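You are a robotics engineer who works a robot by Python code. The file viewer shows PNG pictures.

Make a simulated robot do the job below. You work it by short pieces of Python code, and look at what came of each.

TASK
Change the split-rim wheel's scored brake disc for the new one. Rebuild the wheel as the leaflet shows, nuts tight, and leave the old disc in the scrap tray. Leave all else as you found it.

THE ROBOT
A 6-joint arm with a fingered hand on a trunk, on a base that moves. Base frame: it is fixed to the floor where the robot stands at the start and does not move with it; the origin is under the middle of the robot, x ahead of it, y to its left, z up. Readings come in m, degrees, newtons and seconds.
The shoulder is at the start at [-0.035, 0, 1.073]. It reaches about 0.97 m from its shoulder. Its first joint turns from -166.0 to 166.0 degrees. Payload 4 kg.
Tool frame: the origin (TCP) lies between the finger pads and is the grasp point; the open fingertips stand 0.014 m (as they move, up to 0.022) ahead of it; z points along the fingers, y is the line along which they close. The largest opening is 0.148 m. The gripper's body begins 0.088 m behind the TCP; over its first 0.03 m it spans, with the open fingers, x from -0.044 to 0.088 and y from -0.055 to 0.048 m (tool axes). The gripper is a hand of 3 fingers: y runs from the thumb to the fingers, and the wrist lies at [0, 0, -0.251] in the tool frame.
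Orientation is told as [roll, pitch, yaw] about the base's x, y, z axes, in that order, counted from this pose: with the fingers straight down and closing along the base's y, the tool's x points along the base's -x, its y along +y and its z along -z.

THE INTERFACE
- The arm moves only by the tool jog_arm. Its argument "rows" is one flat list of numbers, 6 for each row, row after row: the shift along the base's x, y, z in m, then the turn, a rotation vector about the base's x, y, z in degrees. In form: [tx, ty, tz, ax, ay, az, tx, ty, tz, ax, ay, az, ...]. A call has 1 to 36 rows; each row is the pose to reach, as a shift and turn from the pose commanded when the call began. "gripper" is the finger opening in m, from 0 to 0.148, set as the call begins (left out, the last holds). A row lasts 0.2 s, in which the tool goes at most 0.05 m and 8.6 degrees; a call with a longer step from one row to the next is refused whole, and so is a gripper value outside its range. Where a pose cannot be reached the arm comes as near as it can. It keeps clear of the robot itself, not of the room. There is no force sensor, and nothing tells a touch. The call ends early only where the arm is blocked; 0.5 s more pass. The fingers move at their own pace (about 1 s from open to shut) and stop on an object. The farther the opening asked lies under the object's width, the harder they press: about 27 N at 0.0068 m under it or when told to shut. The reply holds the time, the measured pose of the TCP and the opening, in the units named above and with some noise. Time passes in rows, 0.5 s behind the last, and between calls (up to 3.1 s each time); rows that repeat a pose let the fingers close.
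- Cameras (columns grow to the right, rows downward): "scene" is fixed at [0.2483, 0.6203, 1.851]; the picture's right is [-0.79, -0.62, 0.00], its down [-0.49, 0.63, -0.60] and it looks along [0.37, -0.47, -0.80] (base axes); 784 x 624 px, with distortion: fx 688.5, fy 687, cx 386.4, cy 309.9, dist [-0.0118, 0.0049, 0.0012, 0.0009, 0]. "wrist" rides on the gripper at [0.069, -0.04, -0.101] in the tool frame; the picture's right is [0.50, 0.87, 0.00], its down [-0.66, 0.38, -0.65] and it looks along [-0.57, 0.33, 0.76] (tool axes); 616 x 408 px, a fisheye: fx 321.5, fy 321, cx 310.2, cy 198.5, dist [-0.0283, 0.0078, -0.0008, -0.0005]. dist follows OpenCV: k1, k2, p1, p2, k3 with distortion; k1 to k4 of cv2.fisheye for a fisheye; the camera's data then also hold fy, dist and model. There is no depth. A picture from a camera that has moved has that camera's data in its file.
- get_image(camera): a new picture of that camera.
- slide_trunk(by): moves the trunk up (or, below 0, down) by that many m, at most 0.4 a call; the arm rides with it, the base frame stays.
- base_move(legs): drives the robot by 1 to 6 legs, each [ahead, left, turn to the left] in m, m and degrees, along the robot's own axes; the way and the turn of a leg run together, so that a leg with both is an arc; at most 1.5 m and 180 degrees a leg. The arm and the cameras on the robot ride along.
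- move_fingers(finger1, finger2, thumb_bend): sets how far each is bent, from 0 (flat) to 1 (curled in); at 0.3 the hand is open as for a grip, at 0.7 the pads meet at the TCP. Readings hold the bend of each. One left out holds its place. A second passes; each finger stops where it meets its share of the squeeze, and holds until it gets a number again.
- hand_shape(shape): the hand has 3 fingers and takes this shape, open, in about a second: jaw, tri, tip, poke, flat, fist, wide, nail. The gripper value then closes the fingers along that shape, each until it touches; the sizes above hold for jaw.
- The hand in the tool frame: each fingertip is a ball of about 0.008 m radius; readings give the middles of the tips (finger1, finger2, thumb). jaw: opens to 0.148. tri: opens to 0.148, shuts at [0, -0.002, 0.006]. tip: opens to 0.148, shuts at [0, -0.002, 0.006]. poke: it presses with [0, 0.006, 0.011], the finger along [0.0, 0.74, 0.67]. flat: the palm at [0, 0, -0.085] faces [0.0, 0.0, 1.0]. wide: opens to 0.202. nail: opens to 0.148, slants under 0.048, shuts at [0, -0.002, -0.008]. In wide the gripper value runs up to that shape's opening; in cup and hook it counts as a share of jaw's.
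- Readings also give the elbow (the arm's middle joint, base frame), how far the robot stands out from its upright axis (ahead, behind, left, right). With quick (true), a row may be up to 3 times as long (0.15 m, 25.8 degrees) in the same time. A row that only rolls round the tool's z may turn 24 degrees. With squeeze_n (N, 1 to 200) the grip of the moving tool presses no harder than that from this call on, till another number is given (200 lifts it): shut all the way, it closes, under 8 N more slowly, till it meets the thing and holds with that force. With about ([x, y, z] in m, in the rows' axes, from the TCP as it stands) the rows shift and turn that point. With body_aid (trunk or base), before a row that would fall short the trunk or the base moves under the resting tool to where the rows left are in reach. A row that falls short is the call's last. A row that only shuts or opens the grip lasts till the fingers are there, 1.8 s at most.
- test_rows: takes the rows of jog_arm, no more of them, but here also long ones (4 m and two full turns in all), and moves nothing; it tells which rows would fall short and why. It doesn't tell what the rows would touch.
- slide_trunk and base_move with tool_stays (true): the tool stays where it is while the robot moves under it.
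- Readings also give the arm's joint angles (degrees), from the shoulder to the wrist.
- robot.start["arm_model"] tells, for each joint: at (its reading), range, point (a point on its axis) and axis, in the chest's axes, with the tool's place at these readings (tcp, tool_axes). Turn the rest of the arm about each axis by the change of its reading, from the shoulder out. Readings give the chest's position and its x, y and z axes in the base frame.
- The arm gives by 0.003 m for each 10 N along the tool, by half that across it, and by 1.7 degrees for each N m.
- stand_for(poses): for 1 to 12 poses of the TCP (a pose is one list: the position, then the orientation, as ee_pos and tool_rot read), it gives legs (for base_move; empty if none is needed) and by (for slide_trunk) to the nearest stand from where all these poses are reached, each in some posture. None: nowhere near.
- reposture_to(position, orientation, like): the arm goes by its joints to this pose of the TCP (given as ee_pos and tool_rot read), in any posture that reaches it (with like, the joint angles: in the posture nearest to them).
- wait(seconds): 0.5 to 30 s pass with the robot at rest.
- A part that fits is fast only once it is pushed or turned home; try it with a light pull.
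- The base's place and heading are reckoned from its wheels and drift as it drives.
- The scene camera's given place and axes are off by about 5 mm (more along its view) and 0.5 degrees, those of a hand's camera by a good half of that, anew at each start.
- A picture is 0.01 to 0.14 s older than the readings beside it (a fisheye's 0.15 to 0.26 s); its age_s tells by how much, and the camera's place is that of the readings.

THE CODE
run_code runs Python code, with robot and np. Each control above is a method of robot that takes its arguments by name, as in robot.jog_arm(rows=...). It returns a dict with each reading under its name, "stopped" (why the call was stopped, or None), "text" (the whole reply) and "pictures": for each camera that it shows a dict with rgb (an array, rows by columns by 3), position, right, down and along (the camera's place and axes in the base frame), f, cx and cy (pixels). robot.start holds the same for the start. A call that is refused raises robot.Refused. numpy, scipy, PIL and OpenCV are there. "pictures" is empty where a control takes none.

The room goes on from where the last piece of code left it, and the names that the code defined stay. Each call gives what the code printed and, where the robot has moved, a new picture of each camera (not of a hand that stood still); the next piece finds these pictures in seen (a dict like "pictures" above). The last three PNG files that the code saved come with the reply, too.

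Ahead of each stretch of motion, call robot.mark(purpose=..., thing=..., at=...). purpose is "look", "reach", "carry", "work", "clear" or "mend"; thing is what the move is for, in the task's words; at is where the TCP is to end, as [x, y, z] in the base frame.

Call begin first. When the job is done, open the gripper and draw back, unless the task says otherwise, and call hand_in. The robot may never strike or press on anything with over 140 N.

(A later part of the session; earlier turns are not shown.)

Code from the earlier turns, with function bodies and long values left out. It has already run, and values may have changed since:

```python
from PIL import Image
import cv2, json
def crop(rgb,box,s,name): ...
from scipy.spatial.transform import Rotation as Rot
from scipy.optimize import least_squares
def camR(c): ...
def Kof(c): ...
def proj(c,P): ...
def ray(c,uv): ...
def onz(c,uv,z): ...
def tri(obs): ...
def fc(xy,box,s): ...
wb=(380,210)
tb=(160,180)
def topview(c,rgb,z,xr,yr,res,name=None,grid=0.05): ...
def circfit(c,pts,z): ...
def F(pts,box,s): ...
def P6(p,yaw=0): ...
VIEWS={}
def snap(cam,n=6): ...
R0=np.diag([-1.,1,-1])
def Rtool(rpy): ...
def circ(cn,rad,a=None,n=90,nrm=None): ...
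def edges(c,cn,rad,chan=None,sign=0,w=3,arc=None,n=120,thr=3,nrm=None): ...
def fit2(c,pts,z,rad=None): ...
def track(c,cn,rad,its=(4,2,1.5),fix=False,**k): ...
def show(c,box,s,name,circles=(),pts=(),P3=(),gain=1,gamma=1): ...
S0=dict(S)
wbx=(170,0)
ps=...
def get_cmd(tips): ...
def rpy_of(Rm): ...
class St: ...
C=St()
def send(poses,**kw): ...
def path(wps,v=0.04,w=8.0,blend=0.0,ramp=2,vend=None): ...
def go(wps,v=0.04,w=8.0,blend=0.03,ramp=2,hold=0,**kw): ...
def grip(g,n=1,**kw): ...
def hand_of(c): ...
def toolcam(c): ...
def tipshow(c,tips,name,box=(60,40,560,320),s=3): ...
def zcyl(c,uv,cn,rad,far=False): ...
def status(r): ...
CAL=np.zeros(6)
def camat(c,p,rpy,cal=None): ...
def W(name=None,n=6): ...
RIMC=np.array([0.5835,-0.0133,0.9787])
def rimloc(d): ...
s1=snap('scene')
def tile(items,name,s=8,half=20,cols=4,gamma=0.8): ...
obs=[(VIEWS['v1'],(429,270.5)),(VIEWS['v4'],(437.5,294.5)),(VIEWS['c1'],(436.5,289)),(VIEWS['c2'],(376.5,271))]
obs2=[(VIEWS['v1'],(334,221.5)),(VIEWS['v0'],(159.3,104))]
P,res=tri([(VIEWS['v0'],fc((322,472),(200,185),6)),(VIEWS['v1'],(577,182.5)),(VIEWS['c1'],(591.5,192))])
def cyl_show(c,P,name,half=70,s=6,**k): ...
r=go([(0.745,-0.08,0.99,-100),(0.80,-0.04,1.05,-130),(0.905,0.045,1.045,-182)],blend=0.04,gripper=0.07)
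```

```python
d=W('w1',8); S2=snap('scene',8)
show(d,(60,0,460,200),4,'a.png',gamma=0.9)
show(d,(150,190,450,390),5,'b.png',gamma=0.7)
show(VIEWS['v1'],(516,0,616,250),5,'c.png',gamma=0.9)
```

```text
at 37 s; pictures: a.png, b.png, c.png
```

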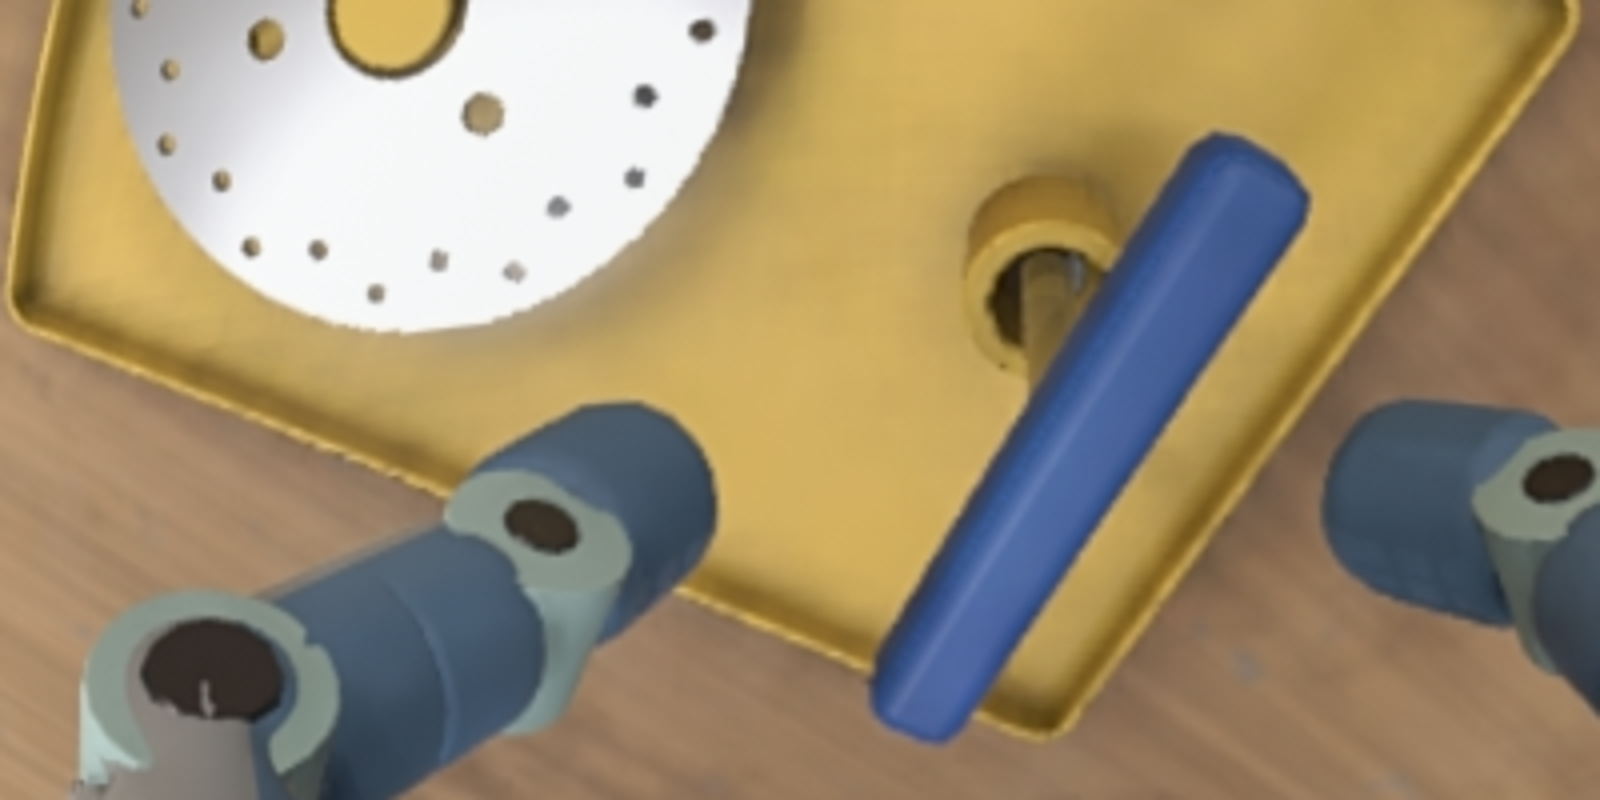

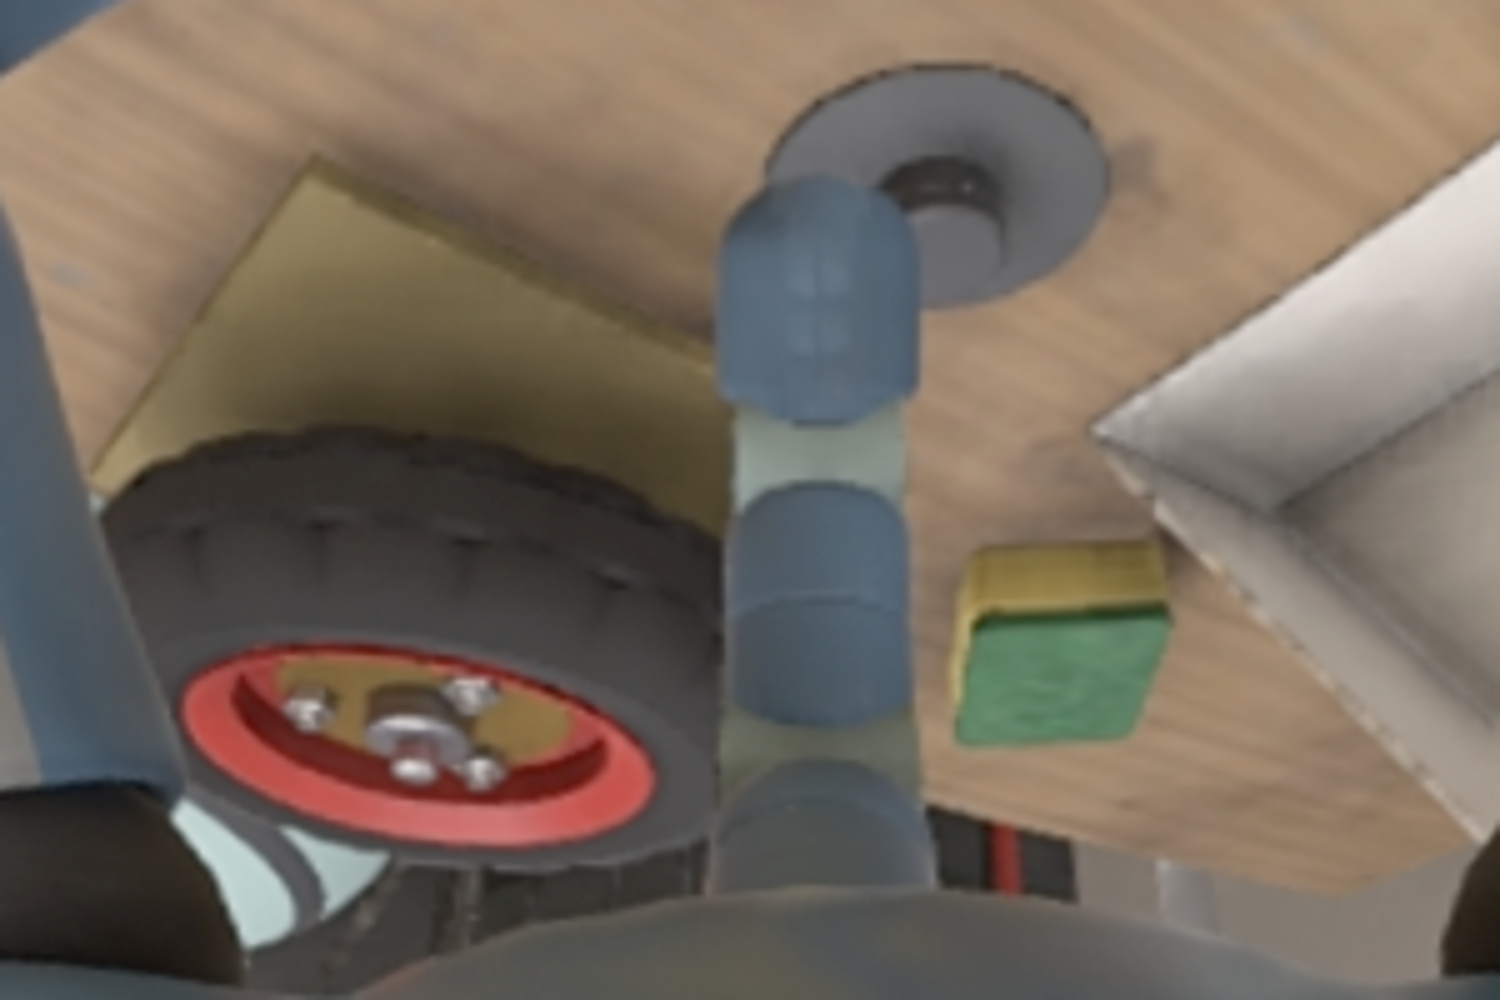

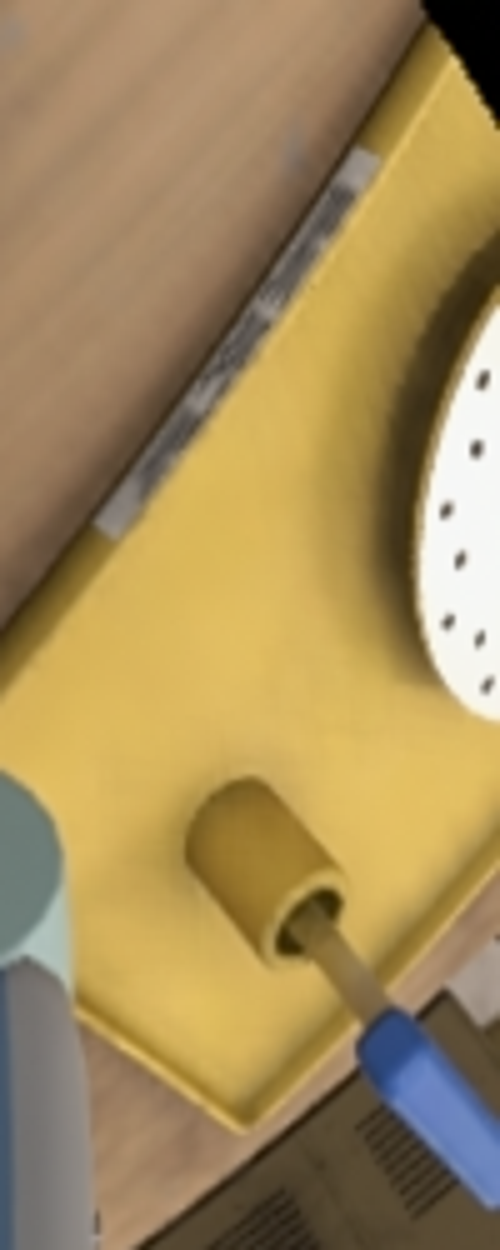

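```python
VIEWS['S']=S2
def blob(c,uv,rad=3.0,chan=(0,0,1),sign=-1):
    g=c['rgb'].astype(float)@np.array(chan,float)*sign; uv=np.array(uv,float)
    for i in range(4):
        x0,y0=np.int32(np.round(uv)); h=int(rad+2); 
        if x0-h<0 or y0-h<0 or x0+h>=g.shape[1] or y0+h>=g.shape[0]: return None
        Y,X=np.mgrid[y0-h:y0+h+1,x0-h:x0+h+1]; p=g[y0-h:y0+h+1,x0-h:x0+h+1]; dd=np.hypot(X-uv[0],Y-uv[1])
        bg=np.median(p[(dd>rad)&(dd<rad+1.5)]); wgt=np.clip(p-bg,0,None)*(dd<=rad); 
        if wgt.max()<12: return None
        wgt=np.clip(wgt-0.15*wgt.max(),0,0.5*wgt.max()); uv=np.array([(wgt*X).sum(),(wgt*Y).sum()])/wgt.sum()
    return uv
PTS={}; CIR={}
def addp(n,v,uv,sg=0.4): PTS.setdefault(n,{})[v]=(np.array(uv,float),sg)
for v,uv in (('v1',(428.8,270.0)),('v4',(438,292.3)),('c1',(436.8,288.8)),('c2',(376.7,270.5))): addp('sheet',v,uv,0.6)
addp('leaf','v0',(159.3,103.8),0.8); addp('leaf','w1',fc((1092,432),(150,190),5),0.8); addp('leaf','S',fc((522,183),wb,6),0.8)
addp('sheet','S',(400.3,188.5),0.8)
addp('plateFL','w1',fc((313,172),(150,190),5),0.8); addp('plateFL','S',fc((66,624),wb,6),0.6)
addp('plateNL','v0',fc((1335,325),wbx,6),0.6); addp('plateNL','S',fc((513,1008),wb,6),0.6)
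for n,a,b in (('pin',(412,770),(587,480)),('n1',(307,712),(527,710)),('n2',(468,693),(416,418)),('n3',(483,772),(788,508))):
    addp(n,'w1',fc(a,(150,190),5),0.7); addp(n,'S',fc(b,(420,240),12),0.5)
# disc holes: start from the scene picture
hs=[(437,396),(478,411),(524,405),(547,434),(588,447),(589,485),(614,513),(590,547),(593,585),(550,606),(528,642),(479,646),(436,669),(394,654),(346,659),(323,628),(280,613),(283,575),(258,545),(285,511),(286,475),(327,455),(351,420),(398,418),(376,489),(520,506),(414,595)]
hS=[blob(S2,fc(h,tb,5),2.3 if i<24 else 3.3) for i,h in enumerate(hs)]
Pa=tri([(VIEWS['w1'],fc((483,114),(60,0),4)),(VIEWS['v0'],fc((697,503),(200,185),6))]); print(Pa)
Pb=tri([(VIEWS['w1'],fc((266,39),(60,0),4)),(VIEWS['v0'],fc((848,538),(200,185),6))]); print(Pb)
print(onz(S2,np.array(hS[24:]),Pa[0][2]))
```

```text
(array([0.8971, 0.1538, 0.9014]), [array([1.4, 0.1]), array([0.6, 0.2])])
(array([0.8977, 0.2067, 0.9013]), [array([1.7, 0.1]), array([0.7, 0.4])])
[[0.9483 0.1681 0.9014]
 [0.9018 0.1418 0.9014]
 [0.9019 0.1952 0.9014]]
at 37 s; pictures: none, as the robot has not moved
```

```python
H3=onz(S2,np.array(hS),0.9014)+np.array([-0.0045,0.0118,0])
for i,(P,u) in enumerate(zip(H3,hS)):
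    addp('h%d'%i,'S',u,0.3)
    for v in ('w1','v0','v1'):
        c=VIEWS[v]; q=proj(c,P)[0]
        if v=='v0' and 294<q[0]<331 and q[1]>266: continue
        rad={'w1':4.5,'v0':2.5,'v1':3}[v]*(1.6 if i>=24 else 1)
        b=blob(c,q,rad)
        if b is not None and np.linalg.norm(b-q)<3.5: addp('h%d'%i,v,b,0.35)
print({k:list(v) for k,v in PTS.items() if len(v)>1})
CIR={'rim':dict(x=[0.5835,-0.0133,0.9787,0.063],obs={}),'disc':dict(x=[*H3[:24].mean(0),0.071],obs={})}
for v in ('v0','v1','v4','c1','w1'):
    pv,cn,rad,md,n=track(VIEWS[v],RIMC,0.063,its=(5,3,1.5),chan=(1,-1,0) if v=='w1' else (1,0,0),sign=-1,thr=8); CIR['rim']['obs'][v]=pv[::3]; print(v,cn,rad,md,n)
CIR['rim']['obs']['S']=ps[::3]
SCAL=np.zeros(6)
def scam(c,s=None):
    s=SCAL if s is None else s
    raw=c.get('raw',c); d=dict(c); d['raw']=raw; d['position']=np.array(raw['position'])+s[:3]; d['right'],d['down'],d['along']=camR(raw)@Rot.from_rotvec(s[3:]).as_matrix().T; return d
def circres(c,pts,x):
    P=onz(c,pts,x[2]); dv=P[:,:2]-x[:2]; Q=np.c_[x[:2]+dv/np.linalg.norm(dv,axis=1)[:,None]*x[3],np.full(len(P),x[2])]
    u=proj(c,Q); t=proj(c,Q+1e-4*np.c_[-dv[:,1],dv[:,0],0*dv[:,0]])-u; t/=np.linalg.norm(t,axis=1)[:,None]
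    return (pts-u)[:,0]*t[:,1]-(pts-u)[:,1]*t[:,0]
def BA(sp=0.0004,sr=0.1,verbose=True):
    global CAL,SCAL
    pn=[k for k,v in PTS.items() if len(v)>1]; cn_=[k for k in CIR if CIR[k]['obs']]
    vs=sorted({v for k in pn for v in PTS[k]}|{v for k in cn_ for v in CIR[k]['obs']}); wv=[v for v in vs if VIEWS[v]['model']=='fisheye']
    def cams(x):
        o={}
        for v in vs:
            if v in wv:
                j=12+6*wv.index(v); p,rp=VIEWS[v]['cmd']; o[v]=camat(VIEWS[v],p+x[j:j+3],Rot.from_rotvec(x[j+3:j+6]).as_matrix()@Rtool(rp),x[:6])
            else: o[v]=scam(VIEWS[v],x[6:12])
        return o
    x0=np.r_[CAL,SCAL,np.zeros(6*len(wv))]; c0=cams(x0); n0=len(x0)
    x0=np.r_[x0,np.concatenate([tri([(c0[v],u) for v,(u,s) in PTS[k].items()])[0] for k in pn]),np.concatenate([CIR[k]['x'] for k in cn_])]
    byv={v:[(i,)+PTS[k][v] for i,k in enumerate(pn) if v in PTS[k]] for v in vs}
    def f(x,det=False):
        cm_=cams(x); P=x[n0:n0+3*len(pn)].reshape(-1,3); Cc=x[n0+3*len(pn):].reshape(-1,4)
        res=[x[:3]/0.003,x[3:6]/np.radians(0.35),x[6:9]/0.02,x[9:12]/np.radians(1.5)]
        dv=x[12:n0].reshape(-1,6); sg=np.array([VIEWS[v].get('sig',sp) for v in wv])[:,None]; res+=[(dv[:,:3]/sg).ravel(),(dv[:,3:]/np.radians(sr)*sp/sg).ravel()]
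        for v in vs:
            if byv[v]:
                ii=[b[0] for b in byv[v]]; e_=(proj(cm_[v],P[ii])-np.array([b[1] for b in byv[v]])); res.append((e_/np.array([b[2] for b in byv[v]])[:,None]).ravel())
                if det: print(v,'pts rms',np.sqrt((e_**2).mean()).round(2),[(pn[i],e.round(1).tolist()) for i,e in zip(ii,e_) if np.abs(e).max()>1.2])
        for k,cc in zip(cn_,Cc):
            for v,pts in CIR[k]['obs'].items():
                e_=circres(cm_[v],pts,cc); res.append(e_/0.5)
                if det: print(k,v,np.median(abs(e_)).round(2),end='; ')
        return np.concatenate(res)
    q=least_squares(f,x0,loss='soft_l1',f_scale=1.5,x_scale=1e-3,max_nfev=40); x=q.x
    CAL=x[:6].copy(); SCAL=x[6:12].copy()
    cov=np.linalg.inv(q.jac.T@q.jac); sd=np.sqrt(np.diag(cov))
    if verbose:
        f(x,True); print()
        for i,v in enumerate(wv): print(v,(x[12+6*i:15+6*i]*1e3).round(2),np.degrees(x[15+6*i:18+6*i]).round(2))
    print('CAL',(CAL[:3]*1e3).round(2),np.degrees(CAL[3:]).round(2),'sd',(sd[:3]*1e3).round(2),np.degrees(sd[3:6]).round(2)); print('SCAL',(SCAL[:3]*1e3).round(1),np.degrees(SCAL[3:]).round(2))
    for v,c in cams(x).items(): VIEWS[v]=c
    for k,cc in zip(cn_,x[n0+3*len(pn):].reshape(-1,4)): CIR[k]['x']=cc; print(k,cc)
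    return dict(zip(pn,x[n0:n0+3*len(pn)].reshape(-1,3)))
VIEWS['v0']['sig']=0.001
SCAL=np.array([-0.002,0.011,0,0,0,0])
X=BA()
for k in X:
    if k[0]!='h' or int(k[1:])>23: print(k,X[k])
```

```text
{'sheet': ['v1', 'v4', 'c1', 'c2', 'S'], 'leaf': ['v0', 'w1', 'S'], 'plateFL': ['w1', 'S'], 'plateNL': ['v0', 'S'], 'pin': ['w1', 'S'], 'n1': ['w1', 'S'], 'n2': ['w1', 'S'], 'n3': ['w1', 'S'], 'h2': ['S', 'w1', 'v0'], 'h3': ['S', 'w1'], 'h4': ['S', 'w1', 'v0'], 'h5': ['S', 'w1', 'v0'], 'h6': ['S', 'w1', 'v0'], 'h7': ['S', 'w1', 'v0'], 'h8': ['S', 'w1', 'v0'], 'h9': ['S', 'w1', 'v0'], 'h10': ['S', 'w1', 'v0'], 'h11': ['S', 'w1', 'v0'], 'h12': ['S', 'w1', 'v0'], 'h13': ['S', 'w1', 'v0'], 'h14': ['S', 'v0'], 'h15': ['S', 'v0'], 'h17': ['S', 'v0'], 'h25': ['S', 'w1'], 'h26': ['S', 'w1', 'v0']}
v0 [ 0.5803 -0.0153  0.9787] 0.06280251726769111 8.986944026612848e-05 120
v1 [ 0.5838 -0.0134  0.9787] 0.06301152658943253 8.280128509295659e-05 94
v4 [ 0.5833 -0.0137  0.9787] 0.06378944409505866 5.292758478830928e-05 94
c1 [ 0.5835 -0.0143  0.9787] 0.06360213789051201 6.792979862545179e-05 92
w1 [ 0.5794 -0.0116  0.9787] 0.06348973556704146 0.00031925478921804307 105
S pts rms 0.37 [('sheet', [-2.4, 0.2])]
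c1 pts rms 0.31 []
c2 pts rms 0.38 []
v0 pts rms 0.15 []
v1 pts rms 1.34 [('sheet', [1.9, 0.1])]
v4 pts rms 0.19 []
w1 pts rms 0.12 []
rim v0 0.1; rim v1 0.11; rim v4 0.09; rim c1 0.13; rim w1 0.23; rim S 0.1; 
c1 [ 0.14  0.45 -0.32] [ 0.02  0.02 -0.02]
c2 [-0.14 -0.18  0.07] [-0.02  0.   -0.04]
v0 [ 0.36 -0.19  0.45] [ 0.06 -0.15 -0.1 ]
v1 [-0.54  0.18  0.48] [-0.04 -0.04  0.09]
v4 [ 0.49 -0.35 -0.61] [-0.   -0.01 -0.02]
w1 [-0.04 -0.03  0.21] [ 0.04 -0.08  0.08]
CAL [-2.63 -0.83 -0.2 ] [ 0.04 -0.46  0.52] sd [0.95 0.98 2.98] [0.1  0.16 0.17]
SCAL [-2.2  5.  -8.4] [-0.23 -0.01  0.37]
rim [ 0.583  -0.015   0.9806  0.0626]
sheet [ 0.8709 -0.2018  0.8797]
leaf [ 0.6828 -0.1703  0.8804]
plateFL [0.684  0.0589 0.8851]
plateNL [0.5084 0.0868 0.887 ]
pin [ 0.583  -0.0149  0.9839]
n1 [0.5718 0.0134 0.9708]
n2 [ 0.6127 -0.019   0.9711]
n3 [ 0.5642 -0.0391  0.9703]
h25 [0.8948 0.1535 0.9068]
h26 [0.8944 0.2061 0.9065]
at 37 s; pictures: none, as the robot has not moved
```

```python
def circum(T):
    T=np.array(T)[:,:2]; s=np.linalg.solve(np.c_[2*T,np.ones(3)],(T**2).sum(1)); return s[:2],np.sqrt(s[2]+s[0]**2+s[1]**2)
def tcam(c):
    return camat(c,np.zeros(3),R0)   # hand at the origin, yaw 0
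RIMC=CIR['rim']['x'][:3].copy()
c=VIEWS['v1']; pv=edges(c,RIMC+[0,0,-0.001],0.0418,chan=(1,-1,0),sign=1,w=3,thr=4)
f=lambda x:np.linalg.norm(onz(c,pv,x[0])[:,:2]-RIMC[:2],axis=1)-x[1]
q=least_squares(f,[0.98,0.042],loss='cauchy',f_scale=1e-4); print('cap on wheel z,r',q.x,np.median(abs(q.fun)),len(pv)); rc=q.x[1]
t=tcam(VIEWS['c2']); pv=edges(t,[-0.002,0,-0.023],rc,chan=(1,0,-1),sign=1,w=7,thr=4)
f=lambda x:np.linalg.norm(onz(t,pv,x[2])[:,:2]-x[:2],axis=1)-rc
q=least_squares(f,[0,0,-0.023],loss='cauchy',f_scale=1e-4); print('cap in hand (x flipped)',q.x,np.median(abs(q.fun)),len(pv))
print('tips',circum(VIEWS['c2']['r']['fingertips']),VIEWS['c2']['r']['fingertips'])
show(t,(200,30,430,230),5,'a.png',pts=[pv],circles=[(q.x,rc)],gamma=0.7)
# wrench handle: box fit by eye
def boxpts(cn,yaw,L,Wd,Hh):
    Rz=Rot.from_euler('z',yaw,degrees=True).as_matrix(); s=np.linspace(-1,1,25); o=[]
    for a in(-1,1):
        for b in(-1,1):
            o+=[np.c_[s*L/2,0*s+a*Wd/2,0*s+b*Hh/2],np.c_[0*s[::4]+a*L/2,s[::4]*Wd/2,0*s[::4]+b*Hh/2]]
    return np.vstack(o)@Rz.T+cn
def bluemask(c):
    im=c['rgb'].astype(float); return (im[...,2]-0.5*(im[...,0]+im[...,1]))
from scipy.ndimage import label
from skimage import measure
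```

```text
cap on wheel z,r [0.9791 0.0424] 0.00011683646596327701 97
cap in hand (x flipped) [-0.0012 -0.0007 -0.0236] 0.00015313132895955484 85
tips (array([ 0.0023, -0.0017]), np.float64(0.021183018112286293)) [[0.0189, 0.0115, 0.0049], [-0.0161, 0.0087, 0.005], [0.0003, -0.0228, 0.0038]]
Traceback (most recent call last):
  File "code28", line 25, in <module>
    from skimage import measure
ModuleNotFoundError: No module named 'skimage'
at 37 s; pictures: a.png
```

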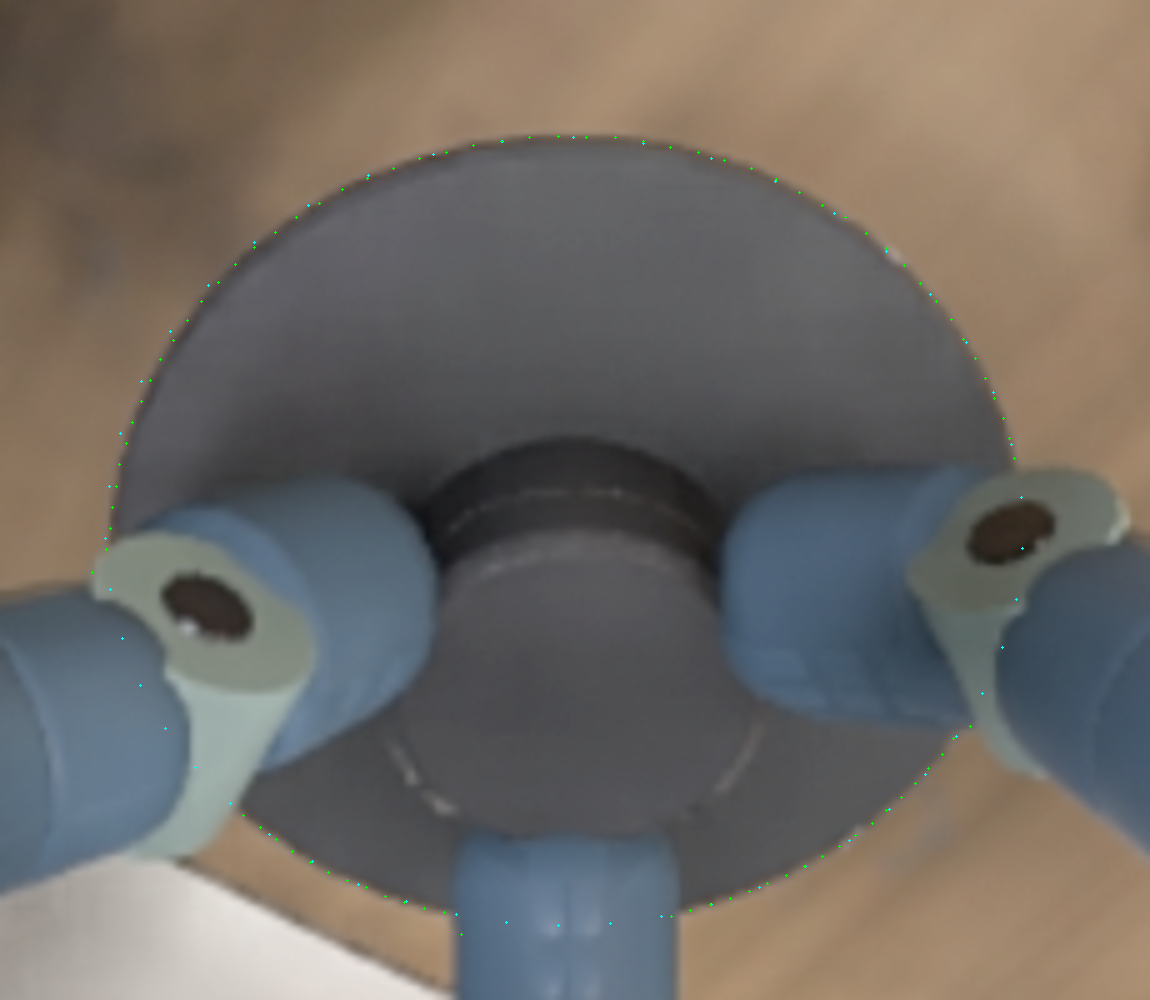

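```python
def contour(c,score,thr,seed,half=110,up=4):
    u0=np.maximum(np.int32(seed)-half,0); p=score[u0[1]:int(seed[1])+half,u0[0]:int(seed[0])+half].astype(np.float32)
    p=cv2.resize(p,None,fx=up,fy=up,interpolation=cv2.INTER_CUBIC); m=(p>thr).astype(np.uint8)
    L,n=label(m); q=np.int32((np.array(seed)-u0+.5)*up); m=(L==L[q[1],q[0]]).astype(np.uint8)
    cs=cv2.findContours(m,cv2.RETR_EXTERNAL,cv2.CHAIN_APPROX_NONE)[0]; cc=max(cs,key=len)[:,0]
    return (cc+.5)/up-.5+u0
def localxy(c,dirs,ax):
    a=np.cross(ax,[0.3,0.1,1]); a/=np.linalg.norm(a); b=np.cross(ax,a); return np.c_[dirs@a,dirs@b]/(dirs@ax)[:,None]
AN=np.linspace(0,2*np.pi,72,endpoint=False); DIRS=np.c_[np.cos(AN),np.sin(AN)]
def boxres(c,cont,cn,Rm,dims,rr):
    o=np.array(c['position']); rs=ray(c,cont); ax=rs.mean(0); ax/=np.linalg.norm(ax)
    h=(localxy(c,rs,ax)@DIRS.T).max(0)
    cor=np.array([[a,b,d] for a in(-1,1) for b in(-1,1) for d in(-1,1)])*(np.array(dims)/2-rr)@Rm.T+cn-o
    m=(localxy(c,cor,ax)@DIRS.T+(rr/(cor@ax))[:,None]).max(0)
    return (m-h)*c['f']
HC={}
for v,seed,thr in (('w1',(335,105),10),('S',(297,208),8),('v0',(250,296),25)):
    HC[v]=contour(VIEWS[v],bluemask(VIEWS[v]),thr,seed)
def f(x): 
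    Rm=Rot.from_euler('xyz',[0,x[8],x[3]],degrees=True).as_matrix()
    return np.concatenate([boxres(VIEWS[v],HC[v],x[:3],Rm,x[4:7],x[7])*(0.5 if v=='v0' else 1) for v in HC])
q=least_squares(f,[0.905,0.04,0.985,-2,0.1,0.015,0.015,0.004,0],x_scale=[1e-3]*3+[1]+[1e-3]*4+[1],loss='soft_l1',f_scale=0.5); print(q.x,np.sqrt(np.mean(q.fun**2))); HB=q.x
# holder top
Ph,res=tri([(VIEWS['w1'],fc((1050,298),(60,0),4)),(VIEWS['v1'],fc((307,918),(516,0),5)),(VIEWS['v0'],fc((321,474),(200,185),6)),(VIEWS['S'],fc((706,272),tb,5))]); print(Ph,res)
B=boxpts(HB[:3],HB[3],*HB[4:7])
show(VIEWS['w1'],(250,10,420,200),6,'a.png',pts=[proj(VIEWS['w1'],B)],circles=[(Ph,0.014),(Ph,0.0095)],P3=[np.array([[HB[0],HB[1],z] for z in np.arange(0.89,0.99,0.01)])])
show(VIEWS['S'],(265,180,335,265),10,'b.png',pts=[proj(VIEWS['S'],B)],circles=[(Ph,0.014)],P3=[np.array([[HB[0],HB[1],z] for z in np.arange(0.89,0.99,0.01)])])
```

```text
[0.9105 0.0393 0.9885 0.2056 0.0993 0.0145 0.0165 0.0049 0.2105] 2.4144741456198053
[0.9103 0.0396 0.9197] [array([-0.6,  0.5]), array([ 0. , -0.1]), array([-0.6,  0. ]), array([-0.4,  0.2])]
at 37 s; pictures: a.png, b.png
```

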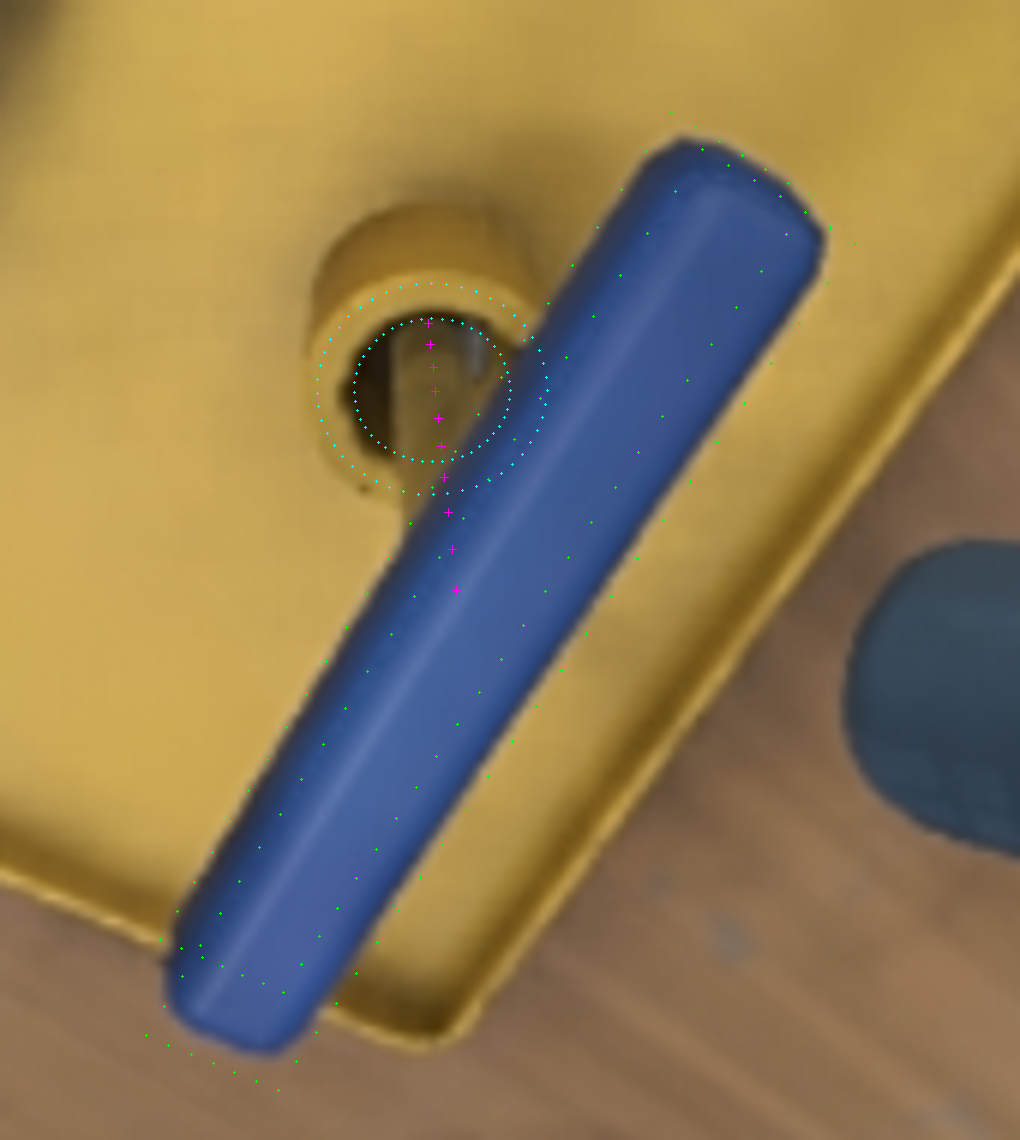

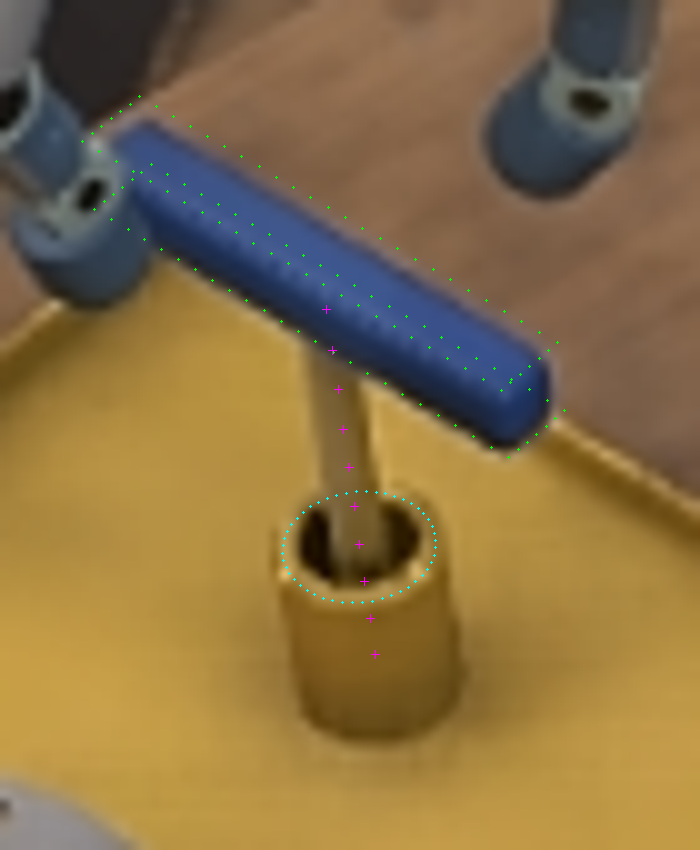

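```python
SA=scam(S0); HC['S']=contour(SA,bluemask(SA),8,(297,208))
q=least_squares(f,HB,x_scale=[1e-3]*3+[1]+[1e-3]*4+[1],loss='soft_l1',f_scale=0.5); print(q.x,np.sqrt(np.mean(q.fun**2))); HB=q.x
assert np.linalg.norm(HB[:3]-[0.9105,0.0393,0.9885])<0.002
r=go([(0.9104,0.0395,1.025,-180),(0.9104,0.0395,0.996,-180)],v=0.025,blend=0.01,gripper=0.06)
d=W('w2')
r=grip(0.0,squeeze_n=200); print(r['fingertips'])
```

```text
[0.9104 0.0392 0.9883 0.1562 0.0995 0.0147 0.0165 0.005  0.3811] 0.29319993239000347
t 37.9 cmd [0.9104 0.0395 0.996 ] [   0.    0. -180.] | cam err mm [-0.9 -1.2 -0.3] deg [ 0.03  0.04 -0.01] rd [-0.9 -0.4 -0.3] | w 0.059 [0.54, 0.54, 0.54] j7 79.7 
t 39.8 cmd [0.9104 0.0395 0.996 ] [   0.    0. -180.] | cam err mm [-1.  -1.6 -0.5] deg [ 0.05  0.03 -0.01] rd [-0.9 -0.7 -0.5] | w 0.0222 [0.64, 0.65, 0.63] j7 79.7 
[[0.0173, 0.0092, 0.0059], [-0.0137, 0.0088, 0.0063], [0.0001, -0.0211, 0.0059]]
at 40 s; pictures: scene, wrist
```

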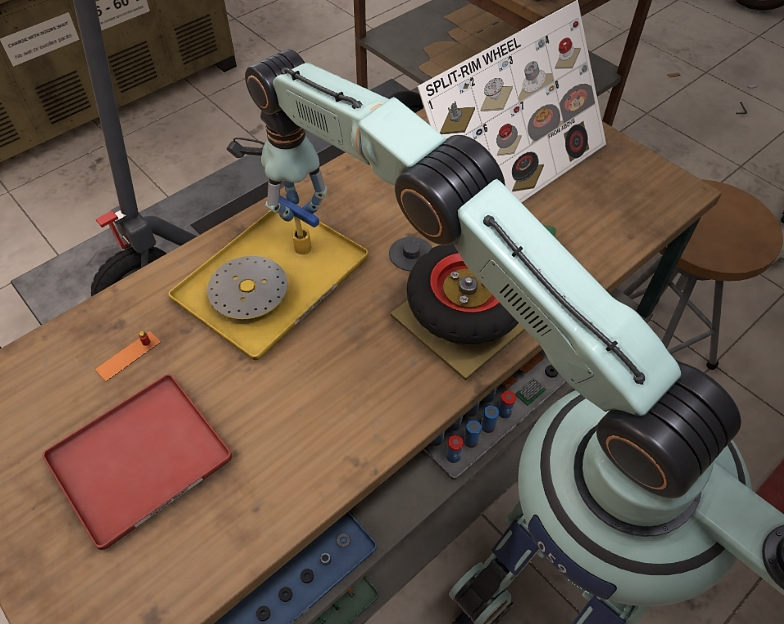

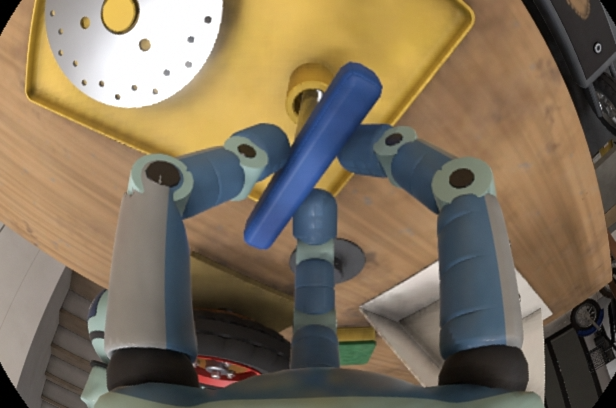

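```python
robot.mark(purpose='mend',thing='socket wrench',at=[0.9104,0.0395,0.996])
def fingers(**k):
    r=robot.move_fingers(**k); C.r=r; status(r); print(r['fingertips']); return r
r=fingers(finger1=0.585,finger2=0.585)
r=fingers(thumb_bend=0.78)
```

```text
t 40.7 cmd [0.9104 0.0395 0.996 ] [   0.    0. -180.] | cam err mm [-0.8 -1.4 -0.4] deg [ 0.04  0.05 -0.02] rd [-0.9 -0.6 -0.4] | w 0.0295 [0.58, 0.58, 0.63] j7 79.7 
[[0.0259, 0.0149, 0.007], [-0.0258, 0.0147, 0.0055], [0.0001, -0.0211, 0.0059]]
t 41.8 cmd [0.9104 0.0395 0.996 ] [   0.    0. -180.] | cam err mm [-0.9 -1.5  0. ] deg [ 0.12  0.07 -0.02] rd [-0.9 -0.7  0.1] | w 0.0218 [0.56, 0.57, 0.71] j7 79.7 
[[0.0257, 0.0201, 0.0075], [-0.0248, 0.0201, 0.007], [-0.0003, -0.0065, 0.0046]]
at 42 s; pictures: scene, wrist
```

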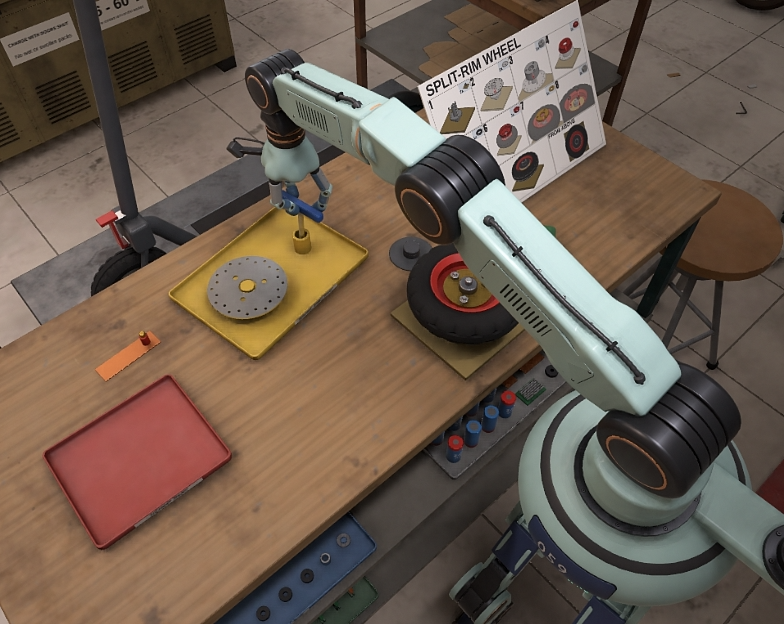

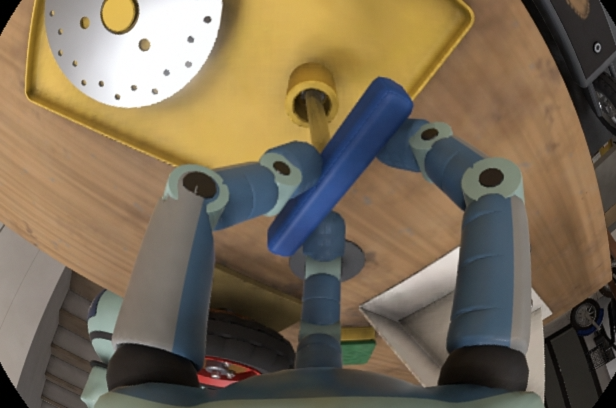

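```python
r=fingers(thumb_bend=0.657)
d=W('w3')
r=fingers(finger1=0.652,finger2=0.652,thumb_bend=0.735)
```

```text
t 43.1 cmd [0.9104 0.0395 0.996 ] [   0.    0. -180.] | cam err mm [-0.8 -1.5 -0.3] deg [ 0.04  0.05 -0.01] rd [-0.9 -0.7 -0.3] | w 0.0296 [0.58, 0.58, 0.61] j7 79.7 
[[0.0256, 0.0164, 0.0062], [-0.0246, 0.0158, 0.0072], [0.0006, -0.0212, 0.0039]]
t 44.1 cmd [0.9104 0.0395 0.996 ] [   0.    0. -180.] | cam err mm [-0.9 -0.6  2.4] deg [ 0.03  0.07 -0.03] rd [-1.4 -0.8  3.4] | w 0.0164 [0.61, 0.61, 0.7] j7 79.7 
[[0.0184, 0.0144, 0.0089], [-0.0183, 0.0146, 0.009], [-0.0013, -0.0115, 0.0078]]
at 44 s; pictures: scene, wrist
```

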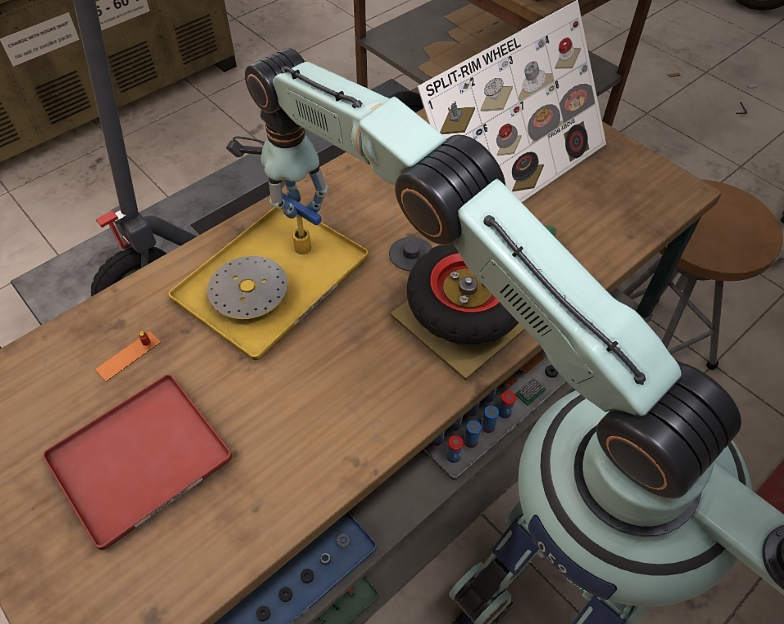

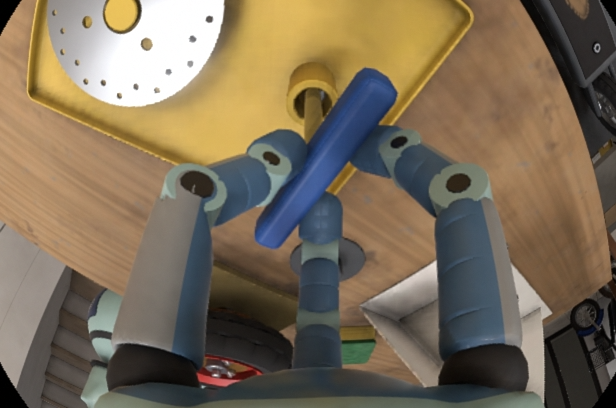

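```python
d=W('w4')
robot.mark(purpose='carry',thing='socket wrench',at=[0.6127,-0.019,1.09])
r=go([(0.9104,0.0395,1.048,-180)],v=0.02); print(r['fingertips'])
d=W('w5'); Sx=snap('scene'); VIEWS['Sw5']=scam(Sx)
r=go([(0.86,0.035,1.085,-190),(0.74,0.01,1.13,-230),(0.6127,-0.019,1.125,-270)],blend=0.04); print(r['fingertips'])
```

```text
t 45.3 cmd [0.9104 0.0395 1.048 ] [   0.    0. -180.] | cam err mm [-0.  -0.4 -0.7] deg [ 0.02 -0.03  0.05] rd [ 0.3 -1.   0.5] | w 0.0166 [0.61, 0.61, 0.7] j7 80.3 
[[0.0184, 0.0144, 0.0089], [-0.0183, 0.0146, 0.009], [-0.0013, -0.0115, 0.0078]]
t 48.5 cmd [ 0.6127 -0.019   1.125 ] [   0.    0. -270.] | cam err mm [-0.6  1.4 -0.5] deg [ 0.16 -0.28  0.17] rd [-1.3  0.1 -1.1] | w 0.0165 [0.61, 0.61, 0.7] j7 151.1 
[[0.0168, 0.0151, 0.0095], [-0.0183, 0.0146, 0.009], [-0.0013, -0.0115, 0.0078]]
at 48 s; pictures: scene, wrist
```

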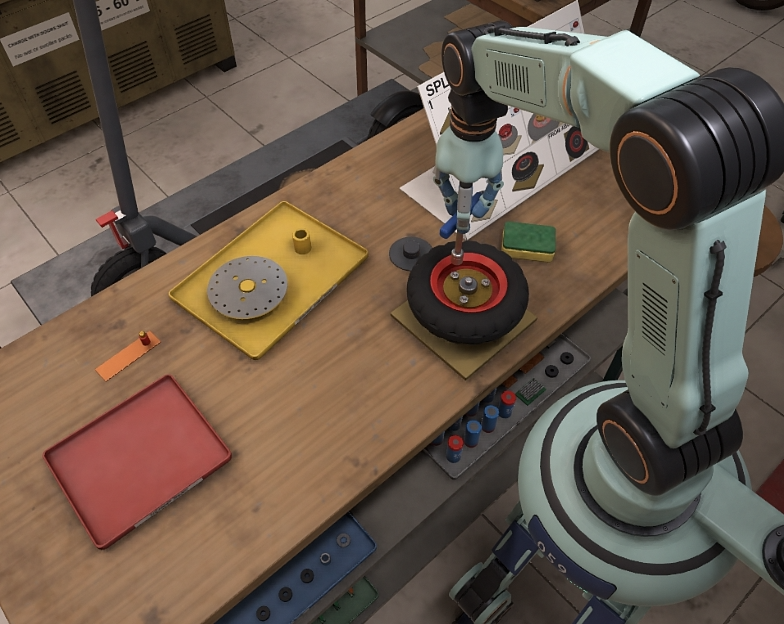

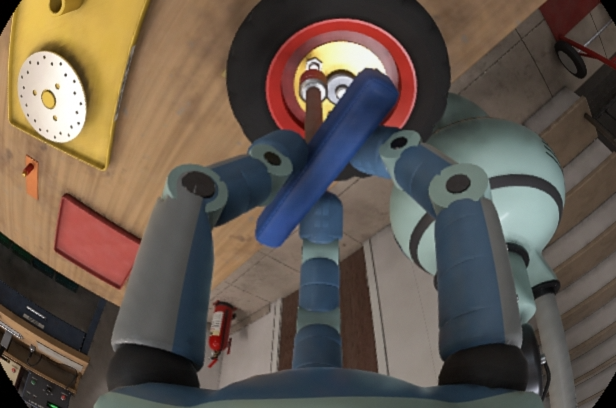

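```python
d=W('w6',8); VIEWS['Sw6']=scam(snap('scene',8))
ax=np.array([[C.p[0],C.p[1],C.p[2]-z] for z in (0.09,0.10,0.11,0.12)])
show(d,(280,30,380,130),12,'a.png',P3=[ax,X['n2'],X['pin']])
show(VIEWS['Sw6'],(425,215,505,315),12,'b.png',P3=[ax,X['n2'],X['pin']])
ax5=np.array([[0.9104,0.0395,1.048-z] for z in (0.09,0.10,0.11,0.12)])
show(VIEWS['w5'],(275,40,355,130),10,'c.png',P3=[ax5])
```

```text
at 48 s; pictures: a.png, b.png, c.png
```

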